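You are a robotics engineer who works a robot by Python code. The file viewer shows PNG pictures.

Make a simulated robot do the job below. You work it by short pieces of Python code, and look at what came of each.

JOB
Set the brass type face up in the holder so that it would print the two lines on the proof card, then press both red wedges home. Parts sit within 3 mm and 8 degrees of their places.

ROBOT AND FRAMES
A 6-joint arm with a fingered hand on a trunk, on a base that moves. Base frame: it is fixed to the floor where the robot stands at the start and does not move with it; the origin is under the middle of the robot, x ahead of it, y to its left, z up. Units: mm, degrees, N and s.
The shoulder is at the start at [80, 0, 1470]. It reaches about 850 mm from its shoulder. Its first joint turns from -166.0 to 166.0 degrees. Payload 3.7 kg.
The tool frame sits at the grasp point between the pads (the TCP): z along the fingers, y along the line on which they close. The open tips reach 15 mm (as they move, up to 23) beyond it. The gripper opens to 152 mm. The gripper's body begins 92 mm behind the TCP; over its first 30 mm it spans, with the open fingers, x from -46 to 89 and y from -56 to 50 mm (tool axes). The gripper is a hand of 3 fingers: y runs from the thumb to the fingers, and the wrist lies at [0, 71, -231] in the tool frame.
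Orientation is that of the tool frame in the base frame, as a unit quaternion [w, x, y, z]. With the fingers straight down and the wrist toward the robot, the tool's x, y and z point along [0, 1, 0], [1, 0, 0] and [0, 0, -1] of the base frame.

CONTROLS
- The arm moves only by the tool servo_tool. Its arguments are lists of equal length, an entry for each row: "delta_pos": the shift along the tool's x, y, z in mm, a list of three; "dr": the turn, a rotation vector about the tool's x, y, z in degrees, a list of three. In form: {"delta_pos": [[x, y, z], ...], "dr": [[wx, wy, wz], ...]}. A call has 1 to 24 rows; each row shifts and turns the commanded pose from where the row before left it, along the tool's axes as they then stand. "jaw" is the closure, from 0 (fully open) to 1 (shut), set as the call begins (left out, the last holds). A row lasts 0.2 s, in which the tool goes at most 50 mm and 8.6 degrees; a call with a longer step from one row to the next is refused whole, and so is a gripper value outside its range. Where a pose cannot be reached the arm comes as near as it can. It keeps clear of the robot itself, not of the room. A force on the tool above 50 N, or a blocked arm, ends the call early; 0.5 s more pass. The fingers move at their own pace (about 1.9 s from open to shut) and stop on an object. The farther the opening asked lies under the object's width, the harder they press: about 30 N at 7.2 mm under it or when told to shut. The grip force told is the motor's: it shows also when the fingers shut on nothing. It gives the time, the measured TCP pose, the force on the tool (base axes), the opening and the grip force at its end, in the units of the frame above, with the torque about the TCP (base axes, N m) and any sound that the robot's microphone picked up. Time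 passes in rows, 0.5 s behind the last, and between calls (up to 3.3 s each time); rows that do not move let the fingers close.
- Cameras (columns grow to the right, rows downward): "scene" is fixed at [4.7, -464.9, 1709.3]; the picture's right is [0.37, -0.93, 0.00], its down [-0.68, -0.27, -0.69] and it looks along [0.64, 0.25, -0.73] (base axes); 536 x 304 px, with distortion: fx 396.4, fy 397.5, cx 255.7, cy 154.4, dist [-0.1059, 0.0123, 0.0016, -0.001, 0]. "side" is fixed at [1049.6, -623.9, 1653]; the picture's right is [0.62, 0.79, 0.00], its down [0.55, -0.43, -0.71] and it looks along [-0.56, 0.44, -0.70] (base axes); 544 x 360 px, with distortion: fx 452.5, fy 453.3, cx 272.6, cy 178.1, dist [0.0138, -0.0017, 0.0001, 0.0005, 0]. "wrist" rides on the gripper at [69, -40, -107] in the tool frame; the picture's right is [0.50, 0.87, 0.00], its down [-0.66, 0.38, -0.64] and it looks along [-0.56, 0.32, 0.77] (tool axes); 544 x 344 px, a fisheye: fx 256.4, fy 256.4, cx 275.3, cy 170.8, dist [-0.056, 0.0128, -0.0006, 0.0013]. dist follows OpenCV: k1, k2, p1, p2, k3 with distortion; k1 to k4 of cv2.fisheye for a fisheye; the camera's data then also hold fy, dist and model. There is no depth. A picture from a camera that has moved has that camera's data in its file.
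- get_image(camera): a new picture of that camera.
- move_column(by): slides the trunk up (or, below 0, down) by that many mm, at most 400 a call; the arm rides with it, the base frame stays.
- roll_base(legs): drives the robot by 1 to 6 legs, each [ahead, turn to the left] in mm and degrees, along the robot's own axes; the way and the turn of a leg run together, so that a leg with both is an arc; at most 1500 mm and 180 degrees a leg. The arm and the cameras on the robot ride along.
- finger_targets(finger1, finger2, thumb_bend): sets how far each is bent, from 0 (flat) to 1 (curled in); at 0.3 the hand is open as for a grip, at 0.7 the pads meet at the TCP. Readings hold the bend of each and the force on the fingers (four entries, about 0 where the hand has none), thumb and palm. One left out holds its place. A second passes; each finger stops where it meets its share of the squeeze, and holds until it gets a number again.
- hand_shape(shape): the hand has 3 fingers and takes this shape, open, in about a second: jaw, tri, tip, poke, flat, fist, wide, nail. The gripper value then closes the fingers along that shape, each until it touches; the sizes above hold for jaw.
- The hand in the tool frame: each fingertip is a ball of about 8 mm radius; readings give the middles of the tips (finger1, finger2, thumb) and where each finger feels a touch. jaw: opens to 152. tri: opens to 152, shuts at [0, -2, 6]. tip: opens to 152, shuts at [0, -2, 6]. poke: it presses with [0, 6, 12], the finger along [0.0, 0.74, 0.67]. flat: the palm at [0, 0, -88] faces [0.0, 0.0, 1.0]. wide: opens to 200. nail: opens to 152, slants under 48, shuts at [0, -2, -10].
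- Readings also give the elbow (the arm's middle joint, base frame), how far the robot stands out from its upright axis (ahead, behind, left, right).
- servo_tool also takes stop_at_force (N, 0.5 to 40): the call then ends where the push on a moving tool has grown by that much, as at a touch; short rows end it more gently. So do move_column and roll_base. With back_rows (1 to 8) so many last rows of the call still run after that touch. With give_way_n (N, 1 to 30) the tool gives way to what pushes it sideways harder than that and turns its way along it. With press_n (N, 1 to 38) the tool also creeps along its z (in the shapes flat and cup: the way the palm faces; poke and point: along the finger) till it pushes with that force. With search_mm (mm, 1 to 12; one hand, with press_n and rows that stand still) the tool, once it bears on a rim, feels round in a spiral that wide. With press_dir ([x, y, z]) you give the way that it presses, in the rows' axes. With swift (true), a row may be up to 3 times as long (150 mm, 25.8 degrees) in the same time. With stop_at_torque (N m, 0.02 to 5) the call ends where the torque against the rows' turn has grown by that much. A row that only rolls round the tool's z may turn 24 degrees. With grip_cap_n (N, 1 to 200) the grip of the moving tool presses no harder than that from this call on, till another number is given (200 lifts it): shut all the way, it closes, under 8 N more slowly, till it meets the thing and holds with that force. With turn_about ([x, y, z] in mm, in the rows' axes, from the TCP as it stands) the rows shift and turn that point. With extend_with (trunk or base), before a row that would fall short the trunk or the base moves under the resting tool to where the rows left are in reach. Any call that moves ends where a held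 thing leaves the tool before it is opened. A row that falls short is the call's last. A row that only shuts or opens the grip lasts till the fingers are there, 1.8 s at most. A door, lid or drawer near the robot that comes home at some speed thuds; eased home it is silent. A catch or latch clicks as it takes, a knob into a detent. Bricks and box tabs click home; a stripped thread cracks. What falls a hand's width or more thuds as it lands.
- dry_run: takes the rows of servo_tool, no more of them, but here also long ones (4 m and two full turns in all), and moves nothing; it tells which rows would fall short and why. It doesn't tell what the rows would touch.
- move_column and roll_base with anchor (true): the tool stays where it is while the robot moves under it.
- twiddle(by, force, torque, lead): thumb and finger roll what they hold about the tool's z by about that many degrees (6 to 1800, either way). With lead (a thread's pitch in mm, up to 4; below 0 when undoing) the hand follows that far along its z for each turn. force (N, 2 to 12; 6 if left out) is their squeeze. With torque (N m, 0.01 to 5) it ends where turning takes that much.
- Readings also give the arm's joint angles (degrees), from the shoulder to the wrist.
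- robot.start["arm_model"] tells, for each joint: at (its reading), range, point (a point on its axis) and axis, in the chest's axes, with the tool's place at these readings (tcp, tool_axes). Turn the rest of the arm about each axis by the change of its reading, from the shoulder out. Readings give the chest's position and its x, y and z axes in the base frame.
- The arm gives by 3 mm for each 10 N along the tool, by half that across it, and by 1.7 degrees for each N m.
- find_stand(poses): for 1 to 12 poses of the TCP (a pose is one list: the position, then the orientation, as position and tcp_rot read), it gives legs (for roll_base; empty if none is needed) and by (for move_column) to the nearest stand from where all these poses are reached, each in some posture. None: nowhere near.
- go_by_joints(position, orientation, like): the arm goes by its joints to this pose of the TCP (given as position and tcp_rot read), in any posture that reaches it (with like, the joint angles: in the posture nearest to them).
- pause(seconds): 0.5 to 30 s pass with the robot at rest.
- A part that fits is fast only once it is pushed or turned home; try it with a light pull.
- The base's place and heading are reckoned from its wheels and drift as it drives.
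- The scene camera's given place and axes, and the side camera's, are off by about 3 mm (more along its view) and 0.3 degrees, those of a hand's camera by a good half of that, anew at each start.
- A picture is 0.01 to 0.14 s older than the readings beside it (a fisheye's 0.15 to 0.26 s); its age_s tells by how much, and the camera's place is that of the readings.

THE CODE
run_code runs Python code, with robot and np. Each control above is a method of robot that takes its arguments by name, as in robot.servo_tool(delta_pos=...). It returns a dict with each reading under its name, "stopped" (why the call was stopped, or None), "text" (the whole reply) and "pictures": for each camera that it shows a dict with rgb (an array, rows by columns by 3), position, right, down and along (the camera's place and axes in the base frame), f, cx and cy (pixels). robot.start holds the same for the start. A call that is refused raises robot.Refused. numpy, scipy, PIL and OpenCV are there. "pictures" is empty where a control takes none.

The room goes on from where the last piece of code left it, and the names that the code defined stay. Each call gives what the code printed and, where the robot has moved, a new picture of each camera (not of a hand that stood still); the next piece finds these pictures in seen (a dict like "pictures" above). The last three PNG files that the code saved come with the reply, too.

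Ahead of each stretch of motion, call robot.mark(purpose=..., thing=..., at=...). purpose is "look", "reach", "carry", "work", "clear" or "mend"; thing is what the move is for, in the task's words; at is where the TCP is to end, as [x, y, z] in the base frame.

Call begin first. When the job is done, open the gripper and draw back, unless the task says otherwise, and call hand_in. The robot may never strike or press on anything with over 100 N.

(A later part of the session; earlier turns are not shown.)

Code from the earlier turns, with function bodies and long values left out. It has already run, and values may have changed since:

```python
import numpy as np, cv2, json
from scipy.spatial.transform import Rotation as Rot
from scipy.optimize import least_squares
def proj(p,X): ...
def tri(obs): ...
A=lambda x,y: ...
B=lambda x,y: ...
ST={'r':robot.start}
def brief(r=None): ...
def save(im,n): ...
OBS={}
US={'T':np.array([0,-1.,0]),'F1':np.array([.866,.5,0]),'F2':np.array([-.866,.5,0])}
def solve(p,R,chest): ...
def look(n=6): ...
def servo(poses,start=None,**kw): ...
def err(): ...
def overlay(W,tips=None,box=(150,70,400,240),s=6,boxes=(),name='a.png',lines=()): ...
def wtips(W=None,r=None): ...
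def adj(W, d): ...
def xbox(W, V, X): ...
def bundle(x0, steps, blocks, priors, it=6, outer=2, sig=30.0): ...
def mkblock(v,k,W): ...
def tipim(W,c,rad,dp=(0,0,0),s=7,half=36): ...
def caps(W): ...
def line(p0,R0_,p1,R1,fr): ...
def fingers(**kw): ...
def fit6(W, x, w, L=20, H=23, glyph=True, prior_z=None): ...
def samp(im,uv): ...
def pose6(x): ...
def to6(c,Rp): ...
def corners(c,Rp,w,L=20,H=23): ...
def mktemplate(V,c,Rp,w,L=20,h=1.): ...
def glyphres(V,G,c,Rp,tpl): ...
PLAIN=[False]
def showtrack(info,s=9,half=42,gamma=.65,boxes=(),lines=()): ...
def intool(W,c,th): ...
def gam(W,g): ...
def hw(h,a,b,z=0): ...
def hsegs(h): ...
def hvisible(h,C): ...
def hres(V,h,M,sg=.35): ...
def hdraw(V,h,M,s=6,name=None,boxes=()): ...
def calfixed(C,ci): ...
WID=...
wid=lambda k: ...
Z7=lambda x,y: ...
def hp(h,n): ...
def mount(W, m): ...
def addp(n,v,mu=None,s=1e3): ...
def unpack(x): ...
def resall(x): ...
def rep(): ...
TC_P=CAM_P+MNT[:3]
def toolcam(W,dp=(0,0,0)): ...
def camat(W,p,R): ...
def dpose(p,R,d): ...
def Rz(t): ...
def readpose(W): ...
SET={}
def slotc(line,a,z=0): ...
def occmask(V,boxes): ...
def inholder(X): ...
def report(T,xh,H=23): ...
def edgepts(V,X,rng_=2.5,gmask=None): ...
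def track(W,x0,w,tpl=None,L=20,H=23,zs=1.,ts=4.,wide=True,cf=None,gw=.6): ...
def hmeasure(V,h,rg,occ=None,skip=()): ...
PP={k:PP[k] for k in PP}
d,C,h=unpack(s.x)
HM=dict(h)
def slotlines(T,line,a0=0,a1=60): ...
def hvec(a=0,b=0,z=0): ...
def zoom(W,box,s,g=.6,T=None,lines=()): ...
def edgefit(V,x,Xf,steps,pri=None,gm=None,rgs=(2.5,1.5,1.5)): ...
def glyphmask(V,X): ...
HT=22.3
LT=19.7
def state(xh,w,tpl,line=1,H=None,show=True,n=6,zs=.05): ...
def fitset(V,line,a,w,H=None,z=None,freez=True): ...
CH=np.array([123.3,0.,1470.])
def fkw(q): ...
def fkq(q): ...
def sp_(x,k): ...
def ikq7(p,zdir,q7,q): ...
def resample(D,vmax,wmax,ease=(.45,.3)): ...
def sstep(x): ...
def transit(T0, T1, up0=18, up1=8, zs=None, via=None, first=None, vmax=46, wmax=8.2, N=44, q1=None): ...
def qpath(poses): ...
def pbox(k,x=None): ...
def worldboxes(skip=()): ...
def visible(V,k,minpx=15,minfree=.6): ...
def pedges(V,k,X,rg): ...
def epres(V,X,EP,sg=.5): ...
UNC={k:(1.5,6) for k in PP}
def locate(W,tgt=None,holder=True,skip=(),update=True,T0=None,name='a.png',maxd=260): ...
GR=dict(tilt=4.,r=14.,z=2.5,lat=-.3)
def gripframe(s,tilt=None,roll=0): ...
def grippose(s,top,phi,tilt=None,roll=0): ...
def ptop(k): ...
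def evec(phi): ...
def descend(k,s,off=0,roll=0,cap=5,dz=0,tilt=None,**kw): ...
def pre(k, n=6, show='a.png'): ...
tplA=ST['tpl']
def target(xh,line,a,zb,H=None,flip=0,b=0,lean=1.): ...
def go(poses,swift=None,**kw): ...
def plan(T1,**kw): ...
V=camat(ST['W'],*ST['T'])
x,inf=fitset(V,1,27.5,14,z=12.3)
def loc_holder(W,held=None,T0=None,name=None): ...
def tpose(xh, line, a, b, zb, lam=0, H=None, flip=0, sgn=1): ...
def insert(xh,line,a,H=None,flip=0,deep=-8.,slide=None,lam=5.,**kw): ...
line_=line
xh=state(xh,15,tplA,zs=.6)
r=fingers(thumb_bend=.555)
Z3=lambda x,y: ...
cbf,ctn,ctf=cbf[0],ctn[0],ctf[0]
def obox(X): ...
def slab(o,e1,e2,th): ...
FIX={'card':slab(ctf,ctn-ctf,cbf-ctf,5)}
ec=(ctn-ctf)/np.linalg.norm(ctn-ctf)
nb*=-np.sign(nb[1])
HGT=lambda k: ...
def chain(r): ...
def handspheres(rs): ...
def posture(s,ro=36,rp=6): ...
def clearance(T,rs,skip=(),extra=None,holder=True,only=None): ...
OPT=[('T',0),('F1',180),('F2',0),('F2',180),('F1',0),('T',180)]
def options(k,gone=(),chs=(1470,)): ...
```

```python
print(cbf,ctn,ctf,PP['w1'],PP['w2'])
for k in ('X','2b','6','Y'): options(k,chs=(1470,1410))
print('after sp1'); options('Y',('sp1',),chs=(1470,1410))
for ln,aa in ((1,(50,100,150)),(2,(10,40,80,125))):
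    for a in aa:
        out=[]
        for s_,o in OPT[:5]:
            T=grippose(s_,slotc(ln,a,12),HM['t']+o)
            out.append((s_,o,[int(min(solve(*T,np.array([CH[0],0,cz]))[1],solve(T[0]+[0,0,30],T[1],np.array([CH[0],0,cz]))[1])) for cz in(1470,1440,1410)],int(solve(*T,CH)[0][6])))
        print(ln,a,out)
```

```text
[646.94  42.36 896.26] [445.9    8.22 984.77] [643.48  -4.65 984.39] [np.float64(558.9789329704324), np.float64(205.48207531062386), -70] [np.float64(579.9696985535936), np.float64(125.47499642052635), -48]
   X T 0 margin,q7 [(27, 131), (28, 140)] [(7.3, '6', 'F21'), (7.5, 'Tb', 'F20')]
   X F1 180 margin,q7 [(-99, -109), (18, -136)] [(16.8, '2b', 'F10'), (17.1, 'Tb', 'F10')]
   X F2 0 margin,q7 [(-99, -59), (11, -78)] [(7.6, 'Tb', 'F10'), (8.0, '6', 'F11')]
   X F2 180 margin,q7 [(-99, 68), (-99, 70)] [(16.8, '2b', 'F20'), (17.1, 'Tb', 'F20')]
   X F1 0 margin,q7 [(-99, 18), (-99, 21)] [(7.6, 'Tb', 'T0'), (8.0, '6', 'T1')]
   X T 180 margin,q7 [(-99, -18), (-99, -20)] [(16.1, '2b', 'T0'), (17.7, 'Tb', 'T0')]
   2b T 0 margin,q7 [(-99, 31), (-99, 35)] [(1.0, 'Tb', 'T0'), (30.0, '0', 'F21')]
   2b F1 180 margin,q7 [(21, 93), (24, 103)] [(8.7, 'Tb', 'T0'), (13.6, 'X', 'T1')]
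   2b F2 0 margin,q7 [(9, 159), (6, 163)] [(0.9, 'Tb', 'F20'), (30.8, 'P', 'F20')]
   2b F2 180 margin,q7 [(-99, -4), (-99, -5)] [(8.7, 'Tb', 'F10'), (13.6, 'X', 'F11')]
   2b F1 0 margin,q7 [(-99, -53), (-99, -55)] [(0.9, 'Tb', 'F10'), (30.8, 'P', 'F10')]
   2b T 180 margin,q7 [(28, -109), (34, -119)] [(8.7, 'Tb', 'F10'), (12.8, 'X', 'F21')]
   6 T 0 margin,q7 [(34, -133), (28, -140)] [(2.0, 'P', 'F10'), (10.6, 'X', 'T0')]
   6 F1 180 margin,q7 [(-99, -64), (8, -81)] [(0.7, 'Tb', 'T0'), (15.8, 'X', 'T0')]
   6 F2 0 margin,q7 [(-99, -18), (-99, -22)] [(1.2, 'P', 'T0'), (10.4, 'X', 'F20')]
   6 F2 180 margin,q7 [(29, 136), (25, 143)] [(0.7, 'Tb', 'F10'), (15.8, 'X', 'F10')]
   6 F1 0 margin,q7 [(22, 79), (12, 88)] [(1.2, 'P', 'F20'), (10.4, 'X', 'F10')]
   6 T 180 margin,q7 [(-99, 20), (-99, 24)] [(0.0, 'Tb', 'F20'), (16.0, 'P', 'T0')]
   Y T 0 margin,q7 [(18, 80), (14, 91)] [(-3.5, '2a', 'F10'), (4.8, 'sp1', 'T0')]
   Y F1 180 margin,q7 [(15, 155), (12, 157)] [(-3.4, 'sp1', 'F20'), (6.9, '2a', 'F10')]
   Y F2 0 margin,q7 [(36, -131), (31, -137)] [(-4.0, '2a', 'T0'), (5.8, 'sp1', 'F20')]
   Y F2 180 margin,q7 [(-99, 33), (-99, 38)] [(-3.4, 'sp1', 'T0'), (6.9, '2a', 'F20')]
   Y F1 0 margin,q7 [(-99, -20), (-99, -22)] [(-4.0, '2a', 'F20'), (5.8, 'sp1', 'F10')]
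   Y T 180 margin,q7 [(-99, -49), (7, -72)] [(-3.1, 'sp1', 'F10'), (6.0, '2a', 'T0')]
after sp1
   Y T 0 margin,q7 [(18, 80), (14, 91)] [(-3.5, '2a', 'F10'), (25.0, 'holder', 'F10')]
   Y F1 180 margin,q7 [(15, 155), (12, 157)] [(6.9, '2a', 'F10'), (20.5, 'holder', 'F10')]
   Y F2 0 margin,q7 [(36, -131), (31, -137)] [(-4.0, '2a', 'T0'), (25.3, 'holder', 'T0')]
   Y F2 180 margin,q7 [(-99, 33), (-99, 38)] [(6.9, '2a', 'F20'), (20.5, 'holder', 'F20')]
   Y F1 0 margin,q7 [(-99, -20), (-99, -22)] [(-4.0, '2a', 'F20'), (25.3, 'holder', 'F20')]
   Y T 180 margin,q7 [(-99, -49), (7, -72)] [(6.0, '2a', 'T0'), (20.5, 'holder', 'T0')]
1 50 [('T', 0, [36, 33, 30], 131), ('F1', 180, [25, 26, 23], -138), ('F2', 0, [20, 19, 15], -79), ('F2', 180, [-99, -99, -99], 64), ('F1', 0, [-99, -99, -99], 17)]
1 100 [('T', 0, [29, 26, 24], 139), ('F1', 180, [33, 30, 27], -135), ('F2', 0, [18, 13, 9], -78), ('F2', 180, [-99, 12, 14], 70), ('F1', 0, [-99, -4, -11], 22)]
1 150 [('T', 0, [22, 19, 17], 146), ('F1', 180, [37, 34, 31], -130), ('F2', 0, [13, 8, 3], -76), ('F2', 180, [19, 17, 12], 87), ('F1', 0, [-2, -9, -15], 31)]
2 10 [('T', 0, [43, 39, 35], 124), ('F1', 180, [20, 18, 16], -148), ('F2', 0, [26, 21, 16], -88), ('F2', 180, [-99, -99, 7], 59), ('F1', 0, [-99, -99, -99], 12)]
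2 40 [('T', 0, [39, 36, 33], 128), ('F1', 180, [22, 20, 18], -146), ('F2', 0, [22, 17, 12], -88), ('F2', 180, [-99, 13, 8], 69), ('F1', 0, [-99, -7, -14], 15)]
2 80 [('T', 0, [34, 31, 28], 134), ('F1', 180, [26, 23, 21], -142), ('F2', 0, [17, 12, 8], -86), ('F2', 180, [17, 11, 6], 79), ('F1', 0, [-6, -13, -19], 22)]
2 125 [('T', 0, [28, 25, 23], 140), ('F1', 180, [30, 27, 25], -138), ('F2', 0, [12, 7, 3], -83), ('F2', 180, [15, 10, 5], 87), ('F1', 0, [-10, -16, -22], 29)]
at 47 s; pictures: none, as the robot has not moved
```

```python
def pathclear(poses,rs,skip=(),first=2,last=0,held=None):
    best=[]; Pz=[ST['T']]+poses
    for i in range(first,len(Pz)-1-last):
        for T in line_(*Pz[i],*Pz[i+1],[0,.5]):
            c=clearance(T,rs,skip)
            if c: best.append((c[0],i))
    best.sort(); print('path clearance',best[:1])
    return best[0][0][0] if best else 99
def reach(k,s,off=0,h=28,label=None,rs0=None,tilt=None,roll=0,back=None,dry=False,**kw):
    T1=grippose(s,ptop(k)+[0,0,h],PP[k][2]+off,tilt,roll); kw.setdefault('up0',16)
    ps=plan(T1,first=back,**kw); c=pathclear(ps,rs0 or posture(s),first=3)
    if c<6 or dry: print('not moved'); return ps
    robot.mark(purpose='reach',thing=label or 'brass type '+k[0],at=(T1[0]-[0,0,h]).round(1).tolist())
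    r=go(ps); brief(); return ps
WID['X']=15.6
ps=reach('X','T',via=[(735,-20,985)],zs=965,back=hvec(0,-1.2,0))
r=fingers(finger1=.715,finger2=.715); brief(); print(r.get('touch'))
W=look(8); T=locate(W,'X',update=False); err()
overlay(toolcam(W),[np.array(t) for t in r['fingertips']],box=(170,70,370,220),s=7,name='b.png')
```

```text
rows 13 q min [-16.  25.   0.  58.  28. -73. 122.] max [ 37.  33.   0.  79.  36. -56. 138.] ik err 0.0 max tilt 4 end [-16.  33.   0.  58.  29. -56. 136.]
path clearance [((14.7, 'X', 'F10'), 13)]
t 50.6 pos [716.4, 198.0, 945.2] yaw -128.8 z [ 0.04  0.05 -1.  ] F [-0.3, 0.4, -0.4] w 27.2 ff 0.0 stop None
   q [-16.0, 33.3, 0.0, 57.0, 28.9, -55.9, 135.9] tips [[7.9, 4.5, 6.1], [-7.3, 4.2, 5.3], [-1.0, -37.5, 6.0]] bend [0.69, 0.7, 0.55] [0.1, 0.0, 0.1, 0.0, 0.0, 0.0]
t 51.5 pos [716.5, 198.5, 945.0] yaw -128.8 z [ 0.04  0.05 -1.  ] F [-0.9, -0.3, 0.7] w 26.6 ff 0.1 stop None
   q [-16.0, 33.2, 0.0, 57.0, 28.9, -55.9, 135.9] tips [[5.9, 4.5, 5.8], [-7.3, 4.2, 5.3], [-1.0, -37.5, 6.0]] bend [0.7, 0.7, 0.55] [0.0, 0.0, 0.0, 0.0, 0.0, 0.0]
None
shift [-0.76  0.72 -0.6   0.01 -0.02 -0.04] holder pts 19
   X [724.37 209.53  54.33] moved [0.  0.2 3.1] n 80 e 0.16
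   2b [714.19 153.25 147.18] moved [-0.2  0.2 -0.3] n 60 e 0.11
   L [708.76   2.8    2.36] moved [ 0.2 -0.2 -0. ] n 45 e 0.16
   0 [690.63  82.74  32.59] moved [ 0.1 -0.1  0.6] n 53 e 0.10
   P [642.86 183.81   2.86] moved [ 0.   0.  -0.6] n 42 e 0.11
tool [715.   199.83 943.97] yaw -128.75 off cmd [ 0.28  0.9  -1.2 ] [-0.06  0.24  0.03]
at 52 s; pictures: scene, wrist, side, a.png, b.png
```

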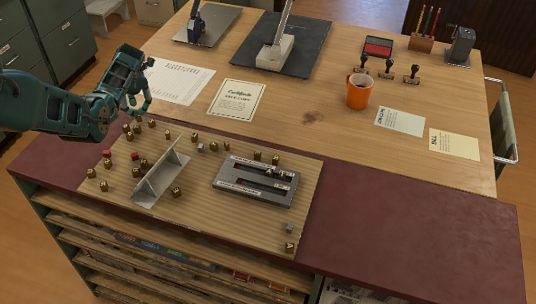

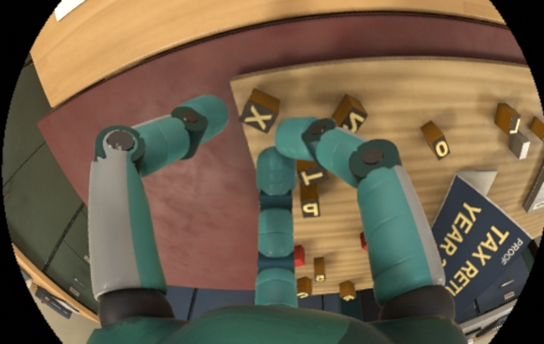

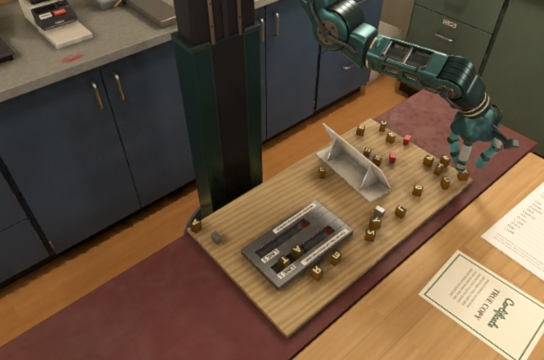

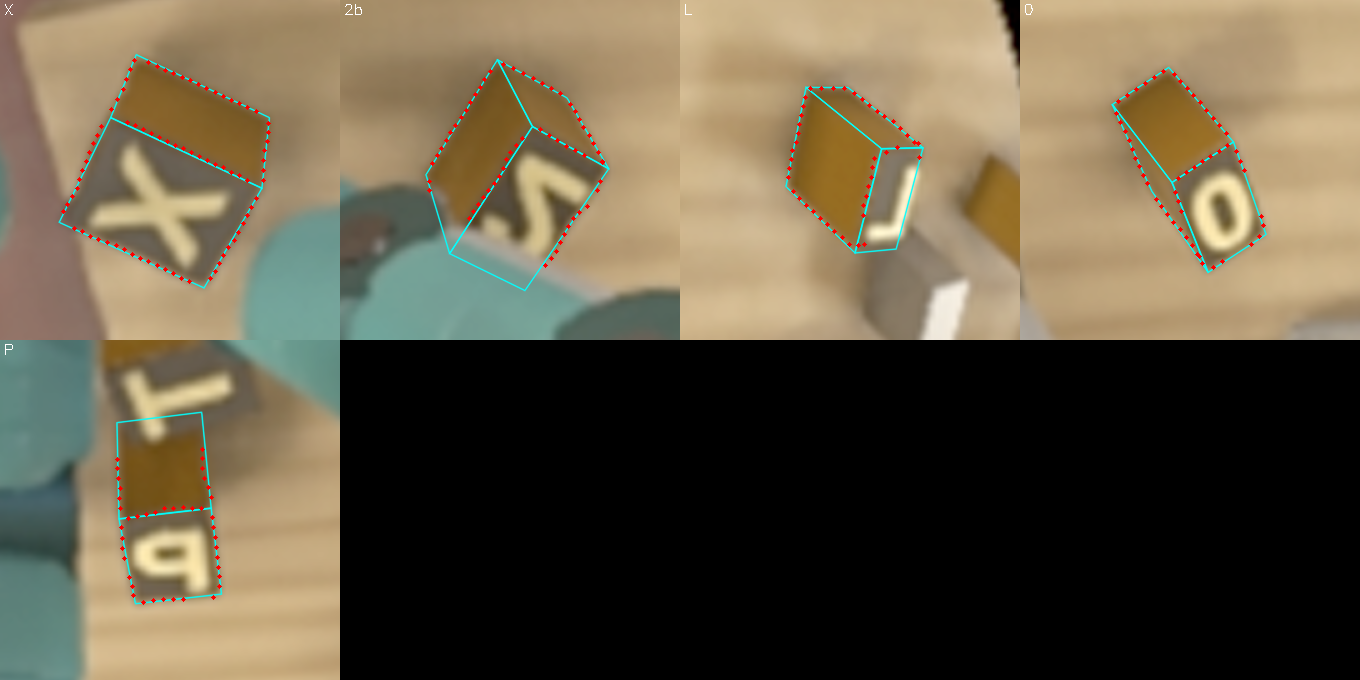

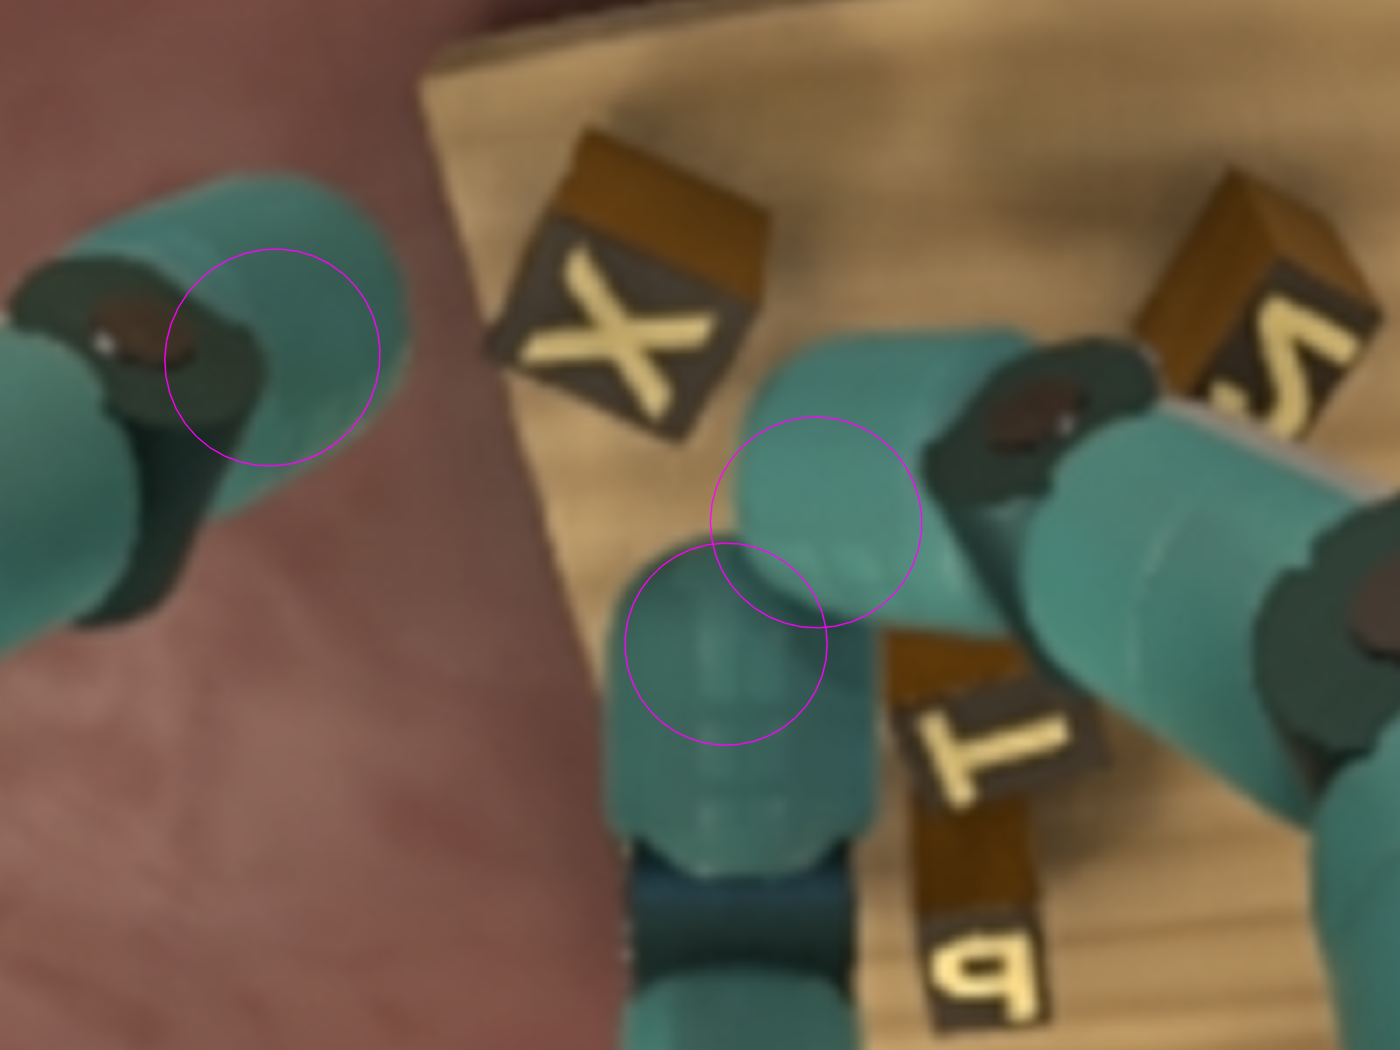

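```python
PP['X']=[724.37,209.53,54.3]; GR.update(r=13.2,z=2.5,lat=1.0)
r=descend('X','T'); brief(); xp=pre('X')
def rect(W,xp,w,s=16,h=1.):
    V=toolcam(W); c,Rp=pose6(xp); a,b=np.meshgrid(np.arange(12,-12,-1/s),np.arange(10,-10,-1/s),indexing='ij')
    uv=proj(V,c+np.stack([a.ravel(),b.ravel(),np.full(a.size,h)],1)@Rp.T).astype(np.float32)
    return cv2.remap(V['rgb'],uv[:,0].reshape(a.shape),uv[:,1].reshape(a.shape),cv2.INTER_CUBIC)
im=rect(ST['W'],xp,15.6,24); save(np.hstack([im,im[::-1,::-1]]),'b.png')
```

```text
t 52.8 pos [715.6, 197.6, 917.5] yaw -125.8 z [ 0.04  0.06 -1.  ] F [0.7, -0.5, -0.3] w 26.6 ff 0.1 stop None
   q [-15.3, 34.7, 0.0, 48.3, 34.1, -51.3, 126.9] tips [[5.9, 4.5, 5.8], [-7.3, 4.2, 5.3], [-1.0, -37.5, 6.0]] bend [0.7, 0.7, 0.55] [0.0, 0.0, 0.0, 0.0, 0.0, 0.0]
shift [-0.56 -2.57  1.62  0.   -0.01  0.02] holder pts 17
   X [724.36 209.68  54.43] moved [-0.   0.1  0.1] n 108 e 0.15
   0 [690.55  82.69  32.5 ] moved [-0.  -0.2  0.6] n 59 e 0.08
   P [642.93 184.04   3.95] moved [0.1 0.3 0.4] n 31 e 0.09
   Tb [675.67 181.65  98.53] moved [-0.3  1.1 -4.5] n 52 e 0.19
tool [715.22 196.71 918.85] yaw -125.68 off cmd [-0.56 -2.57  1.62] [ 0.   -0.01  0.02]
in tool [ -0.14 -15.61   4.29  90.13  -4.01  -0.01] e 0.15 108
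at 53 s; pictures: scene, wrist, side, a.png, b.png
```

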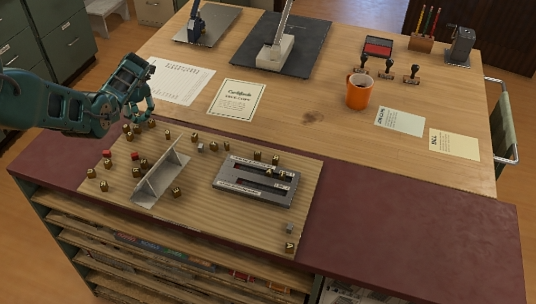

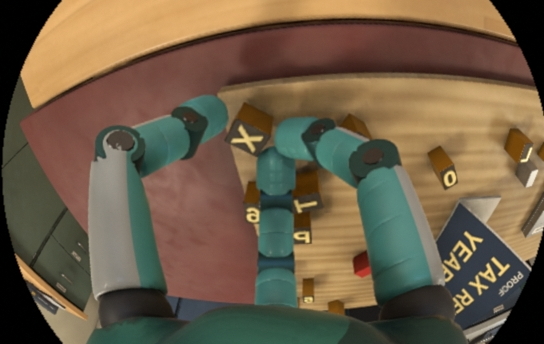

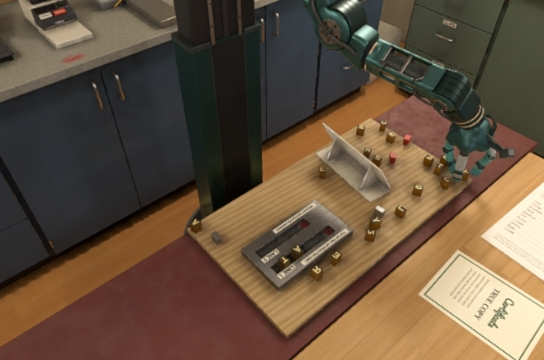

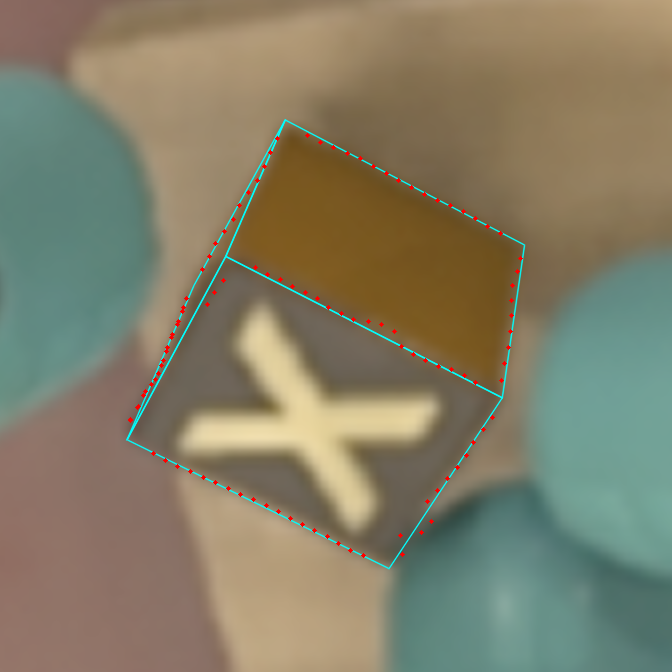

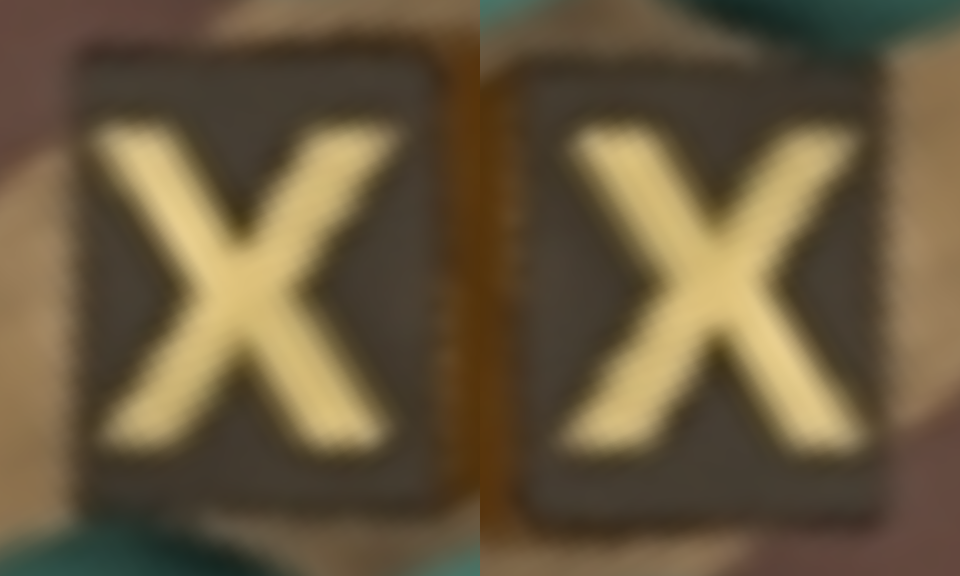

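```python
import glob; print([f for f in glob.glob('/usr/share/fonts/**/*',recursive=True) if f.lower().endswith(('.ttf','.otf'))][:20])
import sys,os; print([f for p_ in sys.path if os.path.isdir(p_) and 'site' in p_ for f in glob.glob(p_+'/**/*.ttf',recursive=True)][:20])
for tilt in (4,0,-4):
  for a in (90,120,150):
    out=[]
    for cz in (1470,1440,1410,1380,1350,1320):
        ch=np.array([CH[0],0,cz]); T=grippose('T',slotc(1,a,12),HM['t']+180,tilt); q,m=solve(*T,ch); q2,m2=solve(T[0]+[0,0,20],T[1],ch)
        out.append((cz,int(q[3]),int(q[5]),int(q2[3]),int(q2[5])) if m>-99 else (cz,'-'))
    print(tilt,a,out)
for s_,o in (('F2',180),('F2',0),('F1',180)):
    print(s_,o,[(cz,int(solve(*grippose(s_,ptop('X'),54.3+o),np.array([CH[0],0,cz]))[1])) for cz in (1470,1440,1410,1380,1350,1320,1290)])
```

```text
[]
4 90 [(1470, '-'), (1440, '-'), (1410, '-'), (1380, '-'), (1350, '-'), (1320, '-')]
4 120 [(1470, '-'), (1440, '-'), (1410, '-'), (1380, '-'), (1350, '-'), (1320, 22, -126, 31, -133)]
4 150 [(1470, '-'), (1440, '-'), (1410, '-'), (1380, '-'), (1350, 23, -125, 33, -132), (1320, 36, -134, 41, -138)]
0 90 [(1470, '-'), (1440, '-'), (1410, '-'), (1380, '-'), (1350, '-'), (1320, 30, -126, 36, -131)]
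0 120 [(1470, '-'), (1440, '-'), (1410, '-'), (1380, '-'), (1350, 33, -126, 39, -131), (1320, 41, -133, 45, -137)]
0 150 [(1470, '-'), (1440, '-'), (1410, '-'), (1380, 32, -123, 39, -129), (1350, 42, -131, 46, -135), (1320, 48, -137, 52, -141)]
-4 90 [(1470, '-'), (1440, '-'), (1410, '-'), (1380, 24, -114, 34, -121), (1350, 37, -124, 42, -128), (1320, 44, -130, 48, -134)]
-4 120 [(1470, '-'), (1440, '-'), (1410, 24, -112, 35, -120), (1380, 38, -122, 44, -127), (1350, 46, -129, 50, -133), (1320, 52, -135, 55, -139)]
-4 150 [(1470, '-'), (1440, '-'), (1410, 36, -119, 43, -125), (1380, 46, -127, 51, -131), (1350, 53, -133, 56, -137), (1320, 58, -139, 60, -142)]
F2 180 [(1470, -99), (1440, -99), (1410, -99), (1380, -99), (1350, -99), (1320, -99), (1290, -99)]
F2 0 [(1470, -99), (1440, -99), (1410, 13), (1380, 23), (1350, 18), (1320, 13), (1290, 9)]
F1 180 [(1470, -99), (1440, 8), (1410, 21), (1380, 27), (1350, 25), (1320, 22), (1290, 20)]
at 53 s; pictures: none, as the robot has not moved
```

```python
PP['X'][2]=234.4; PP['Tb']=[675.7,181.5,99.5]; PP['2a']=[712.85,-98.5,-139.]; PP['0']=[690.6,82.7,32.5]; PP['2b']=[714.2,153.2,147.2]
ps=reach('2a','F2',180,via=[(725,60,1010)],zs=985,rs0=posture('T'),up0=18,label='brass type 2')
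r=fingers(finger1=.7,finger2=.555,thumb_bend=.7); brief()
r=robot.pause(seconds=.6); ST['r']=r; brief()
W=look(8); T=locate(W,'2a',update=False); err()
overlay(toolcam(W),[np.array(t) for t in r['fingertips']],box=(170,70,370,240),s=6,name='b.png',boxes=[(pbox('2a')-T[0])@T[1]])
```

```text
rows 21 q min [ -15.   32.    0.   26.  -37. -115. -104.] max [  6.  56.   0.  62.  43. -53. 128.] ik err 0.0 max tilt 8 end [   6.   33.    0.   60.  -36.  -79. -103.]
path clearance [((14.3, '2a', 'F20'), 21)]
t 57.5 pos [704.7, -108.2, 943.5] yaw 101.3 z [ 0.05  0.04 -1.  ] F [0.2, -0.2, -0.3] w 26.6 ff 0.0 stop None
   q [5.9, 32.8, 0.0, 59.2, -36.1, -78.7, -102.8] tips [[5.9, 4.5, 5.8], [-7.3, 4.2, 5.3], [-1.0, -37.5, 6.0]] bend [0.7, 0.7, 0.55] [0.0, 0.0, 0.0, 0.0, 0.1, 0.1]
t 58.7 pos [704.5, -108.0, 943.7] yaw 101.1 z [ 0.05  0.04 -1.  ] F [-1.0, -0.4, 0.4] w 20.1 ff 0.1 stop None
   q [5.9, 32.8, 0.0, 59.3, -36.1, -78.8, -102.7] tips [[5.9, 4.5, 5.8], [-12.4, 7.0, 4.9], [0.3, -29.0, 10.4]] bend [0.7, 0.67, 0.62] [0.1, 0.0, 0.0, 0.0, 0.1, 0.1]
t 59.3 pos [704.5, -108.0, 943.8] yaw 101.1 z [ 0.05  0.04 -1.  ] F [-0.9, -0.3, 0.2] w 14.3 ff 0.1 stop None
   q [5.9, 32.8, 0.0, 59.3, -36.1, -78.8, -102.7] tips [[5.9, 4.5, 5.8], [-15.3, 9.0, 5.3], [-0.1, -24.0, 9.8]] bend [0.7, 0.66, 0.65] [0.0, 0.0, 0.0, 0.0, 0.1, 0.0]
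shift [ 1.49 -0.69  0.43 -0.03 -0.01 -0.05] holder pts 134
   2a [ 713.    -98.29 -140.11] moved [ 0.1  0.2 -1.1] n 36 e 0.12
   Ea [ 710.03 -194.16  100.79] moved [0.2 0.1 0.5] n 79 e 0.14
tool [ 705.43 -108.85  944.15] yaw 101.07 off cmd [ 2.65 -1.6  -1.08] [-0.32  0.04  0.01]
at 59 s; pictures: scene, wrist, side, a.png, b.png
```

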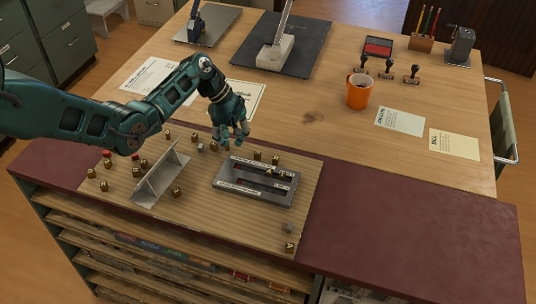

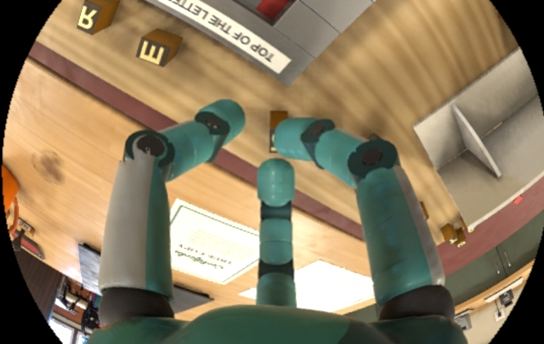

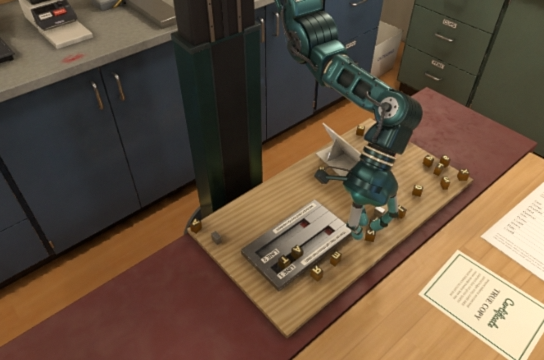

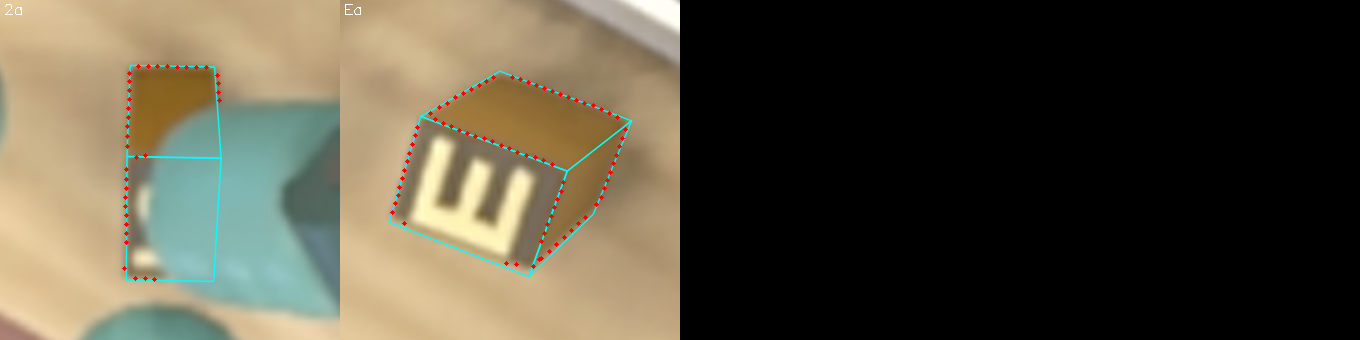

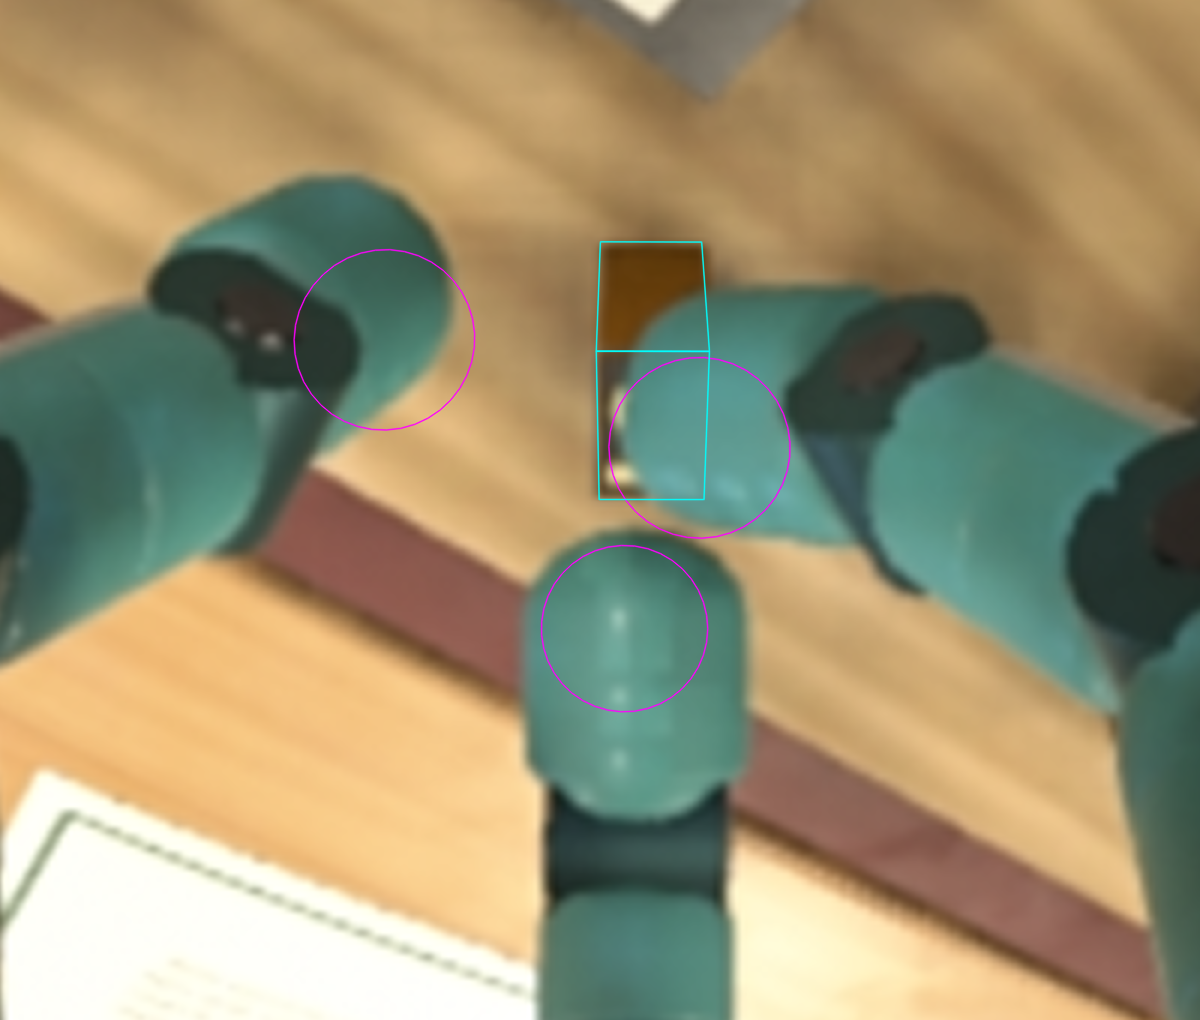

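```python
r=robot.pause(seconds=2.5); ST['r']=r; brief()
W=look(8)
overlay(toolcam(W),[np.array(t) for t in r['fingertips']],box=(170,70,370,240),s=6,name='b.png',boxes=[(pbox('2a')-T[0])@T[1]]); ST['T']=T
```

```text
t 61.8 pos [704.5, -108.0, 943.7] yaw 101.1 z [ 0.05  0.04 -1.  ] F [0.3, 0.7, -0.3] w 0.0 ff 0.1 stop None
   q [5.9, 32.8, 0.0, 59.3, -36.1, -78.8, -102.7] tips [[5.9, 4.5, 5.8], [-31.9, 18.1, 6.3], [0.4, -8.9, 7.4]] bend [0.7, 0.55, 0.7] [0.1, 0.0, 0.0, 0.1, 0.0, 0.1]
at 62 s; pictures: scene, wrist, side, b.png
```

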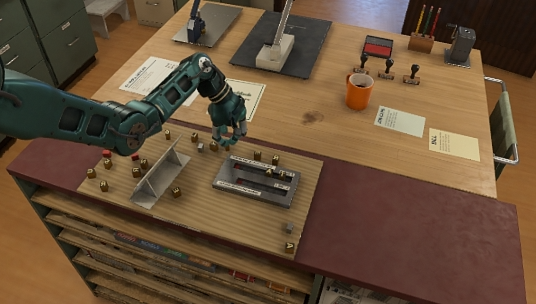

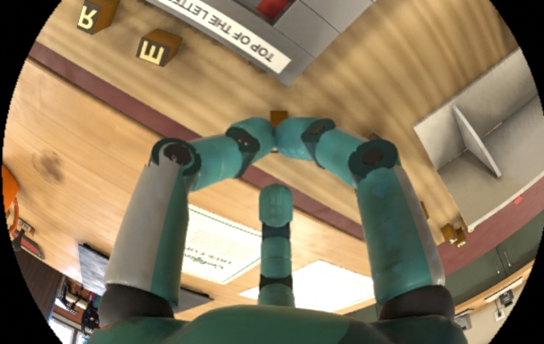

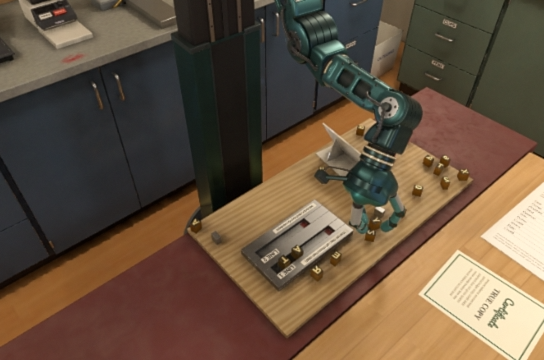

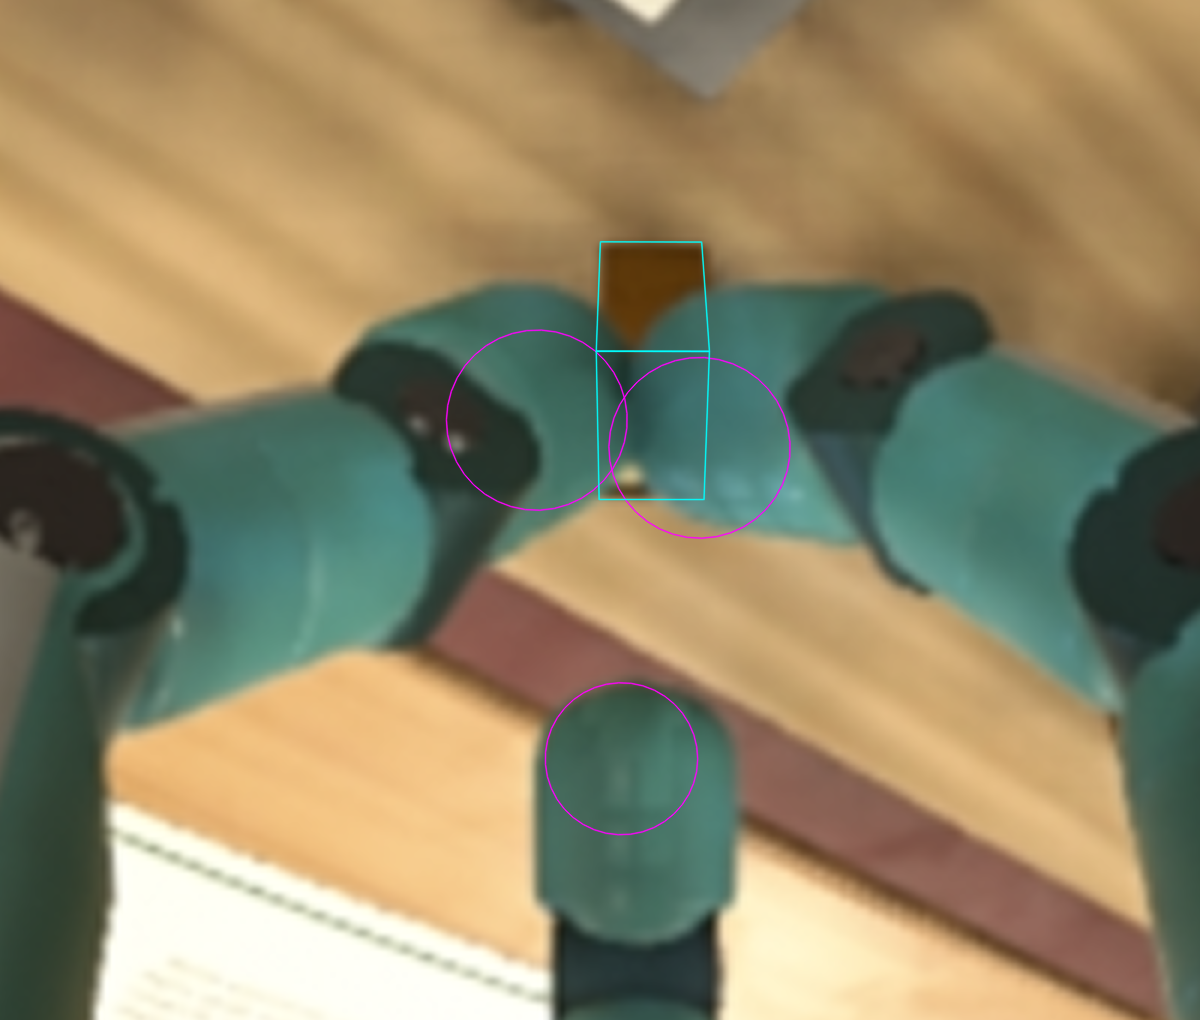

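```python
dm=np.array([1.2,.65,0]); TC_P=TC_P-dm; ST['T']=(T[0]+T[1]@dm,T[1]); PP['2a']=[712.95,-98.35,-139.8]
GR.update(r=14.,z=2.5,bias=.8)
def gripframe(s,tilt=None,roll=0,side=0):
    u=US[s]; t=np.radians(GR['tilt'] if tilt is None else tilt); z=np.array([0,0,1.])
    e=u*np.cos(t)+z*np.sin(t); dn=-u*np.sin(t)+z*np.cos(t); G=np.stack([e,np.cross(dn,e),dn],1)
    return u*GR['r']+z*GR['z']+G[:,1]*GR['bias']*side,G@Rot.from_euler('x',roll,degrees=True).as_matrix()
def grippose(s,top,phi,tilt=None,roll=0,side=0):
    o,G=gripframe(s,tilt,roll,side); e=evec(phi); dn=np.array([0,0,-1.])
    R=np.stack([e,np.cross(dn,e),dn],1)@G.T; return np.asarray(top,float)-R@o,R
def descend(k,s,off=0,roll=0,cap=5,dz=0,tilt=None,side=None,dphi=0,**kw):
    side=(1 if off==0 else -1) if side is None else side
    phi=PP[k][2]+off+dphi; pg,Rg=grippose(s,ptop(k)+[0,0,dz],phi,tilt,roll,side); e=evec(phi); p,R=ST['T']; h=p[2]-pg[2]; ST['goal']=(pg,Rg); ST['e']=e
    mid=pg+[0,0,min(12,h*.5)]-e*1.2
    poses=line_(p,R,mid,Rg,[.45,1])+[(pg+[0,0,5]-e*1.,Rg),(pg+[0,0,1.6]-e*.5,Rg),(pg+[0,0,.4],Rg),(pg,Rg)]
    return servo(poses,grip_cap_n=cap,**kw)
def offgoal():
    d_=ST['T'][0]-ST['goal'][0]; e=ST['e']; o=np.array([d_@e,d_@np.cross([0,0,-1.],e),d_[2]]); print('hand off its goal: toward single %.2f, across %.2f, up %.2f'%tuple(o)); return o
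r=descend('2a','F2',180); brief(); xp=pre('2a'); offgoal()
```

```text
t 63.1 pos [700.7, -108.1, 917.5] yaw 100.3 z [ 0.06  0.05 -1.  ] F [0.7, -0.3, -0.8] w 0.0 ff 0.1 stop None
   q [6.1, 33.3, 0.0, 52.7, -36.4, -74.1, -98.4] tips [[5.9, 4.5, 5.8], [-31.9, 18.1, 6.3], [0.4, -8.9, 7.4]] bend [0.7, 0.55, 0.7] [0.1, 0.1, 0.1, 0.1, 0.0, 0.0]
shift [-0.84  0.07  1.42  0.03 -0.02 -0.11] holder pts 191
   2a [ 712.74  -98.62 -140.56] moved [-0.2 -0.3 -0.8] n 39 e 0.20
   Ea [ 710.12 -194.44  100.69] moved [ 0.3 -0.1  0.4] n 90 e 0.13
tool [ 701.83 -108.02  918.59] yaw 100.15 off cmd [-0.84  0.07  1.42] [ 0.03 -0.02 -0.11]
in tool [-12.59   7.4    3.97  28.33   2.03   3.49] e 0.26 41
hand off its goal: toward single -0.59, across -0.60, up 1.42
at 63 s; pictures: scene, wrist, side, a.png
```

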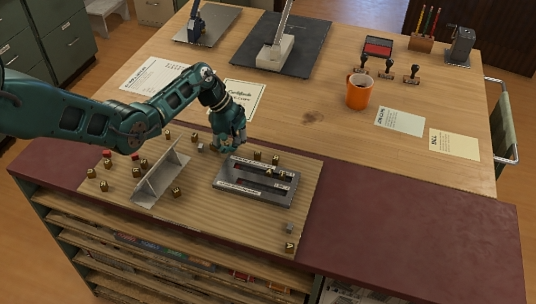

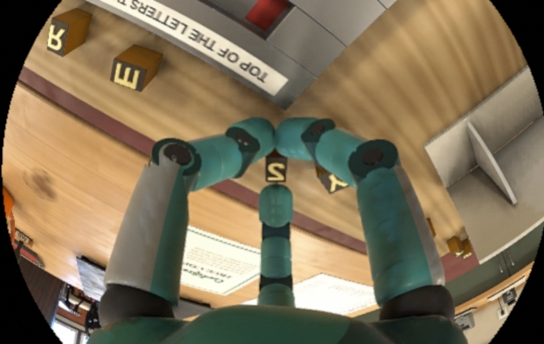

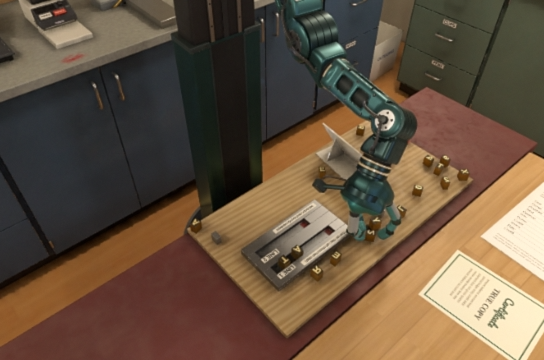

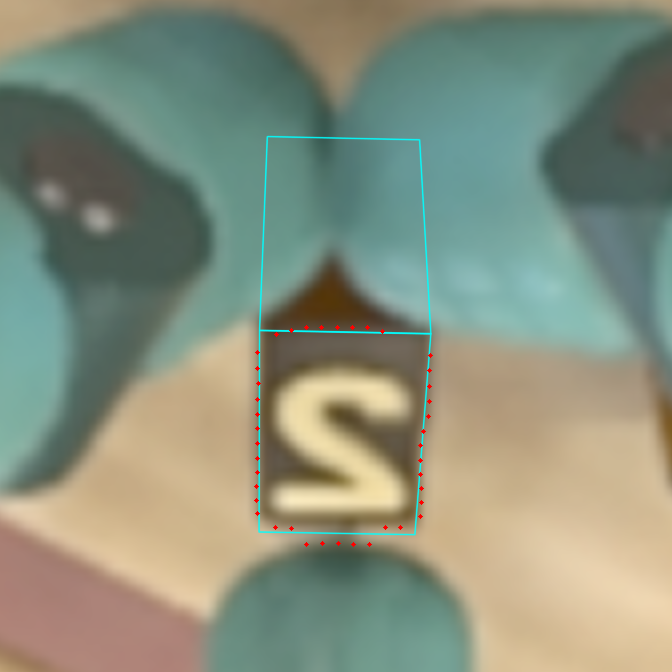

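```python
def settle(n=2):
    pg,Rg=ST['goal']; return servo([(pg,Rg)]*n)
r=settle(); xp=pre('2a'); offgoal()
FN={'T':'thumb_bend','F1':'finger1','F2':'finger2'}
def close(k,s,b=.615,wait=.8):
    r=fingers(**{FN[s]:b})
    if wait: r=robot.pause(seconds=wait); ST['r']=r
    print('forces',r['finger forces'],'tips',r['fingertips'],'touch',r.get('touch'))
    W=look(); x0=ST['xp'].copy(); x0[:2]-=US[s][:2]*2.2
    xh,ih=track(W,x0,wid(k),ST['tpl'],zs=.3,H=HGT(k),L=LT); print('in hand',xh,'g %.2f e %.2f'%(ih['g'],ih['e']),ih['n']); save(np.hstack([ST['preim'],showtrack(ih,s=8)]),'a.png')
    return xh
xh=close('2a','F2')
```

```text
shift [ 0.7   0.71 -0.85 -0.   -0.   -0.05] holder pts 187
   2a [ 713.22  -98.37 -140.61] moved [ 0.3 -0.  -0.8] n 38 e 0.35
   Ea [ 710.15 -194.47  100.69] moved [ 0.3 -0.2  0.4] n 90 e 0.15
tool [ 703.36 -107.38  916.33] yaw 100.21 off cmd [ 0.7   0.71 -0.85] [-0.   -0.   -0.05]
in tool [-11.43   7.17   1.62  28.     2.     3.47] e 0.36 37
hand off its goal: toward single 0.99, across -0.09, up -0.85
forces [0.0, 0.9, 0.0, 0.1, 0.0, 0.1] tips [[5.9, 4.5, 5.8], [-26.8, 15.0, 5.6], [0.4, -8.9, 7.4]] touch [None, [-19.3, 11.6, 5.7], None]
in hand [-11.9    6.12   1.49  28.66   0.65   3.37] g 0.08 e 0.30 20
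at 66 s; pictures: scene, wrist, side, a.png
```

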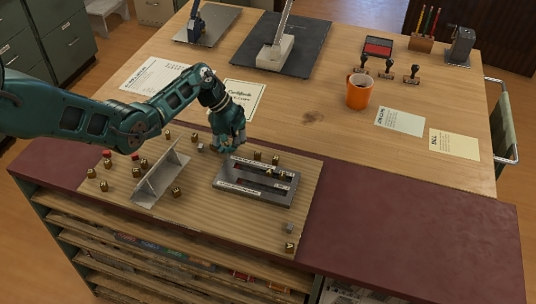

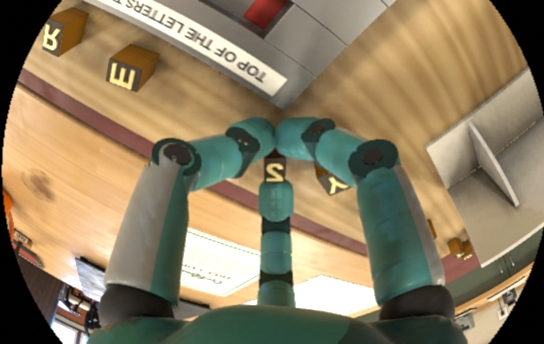

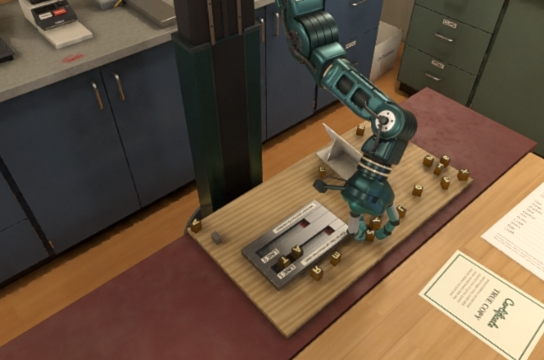

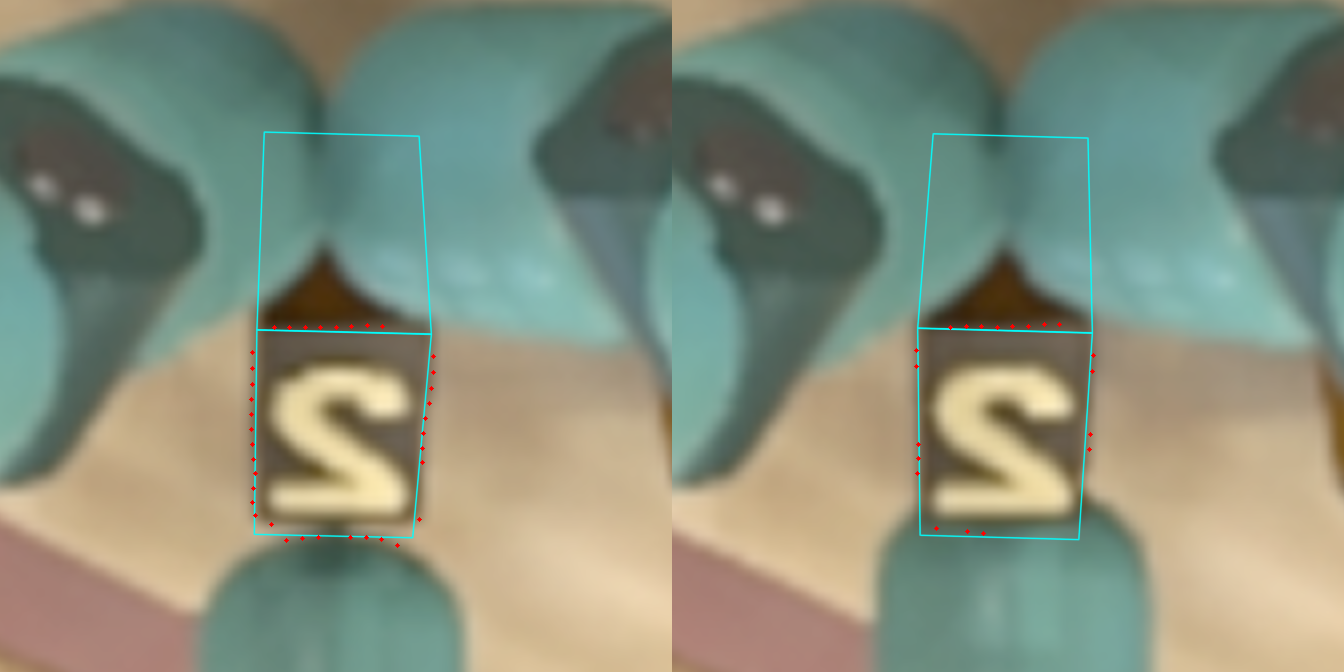

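```python
r=robot.pause(seconds=1); ST['r']=r; brief(); print(r.get('touch'))
```

```text
t 66.5 pos [702.1, -105.4, 917.1] yaw 100.4 z [ 0.06  0.05 -1.  ] F [-0.5, 0.5, 0.8] w 0.3 ff 1.5 stop None
   q [6.0, 33.3, 0.0, 52.3, -36.5, -73.8, -98.1] tips [[5.9, 4.5, 5.8], [-25.7, 14.6, 7.8], [0.4, -8.9, 7.4]] bend [0.7, 0.58, 0.7] [1.1, 1.2, 0.0, 0.1, 0.8, 0.1]
[[2.8, 1.7, 5.0], [-19.5, 12.1, 5.8], [-1.2, -3.3, 7.5]]
at 67 s; pictures: scene, wrist, side
```

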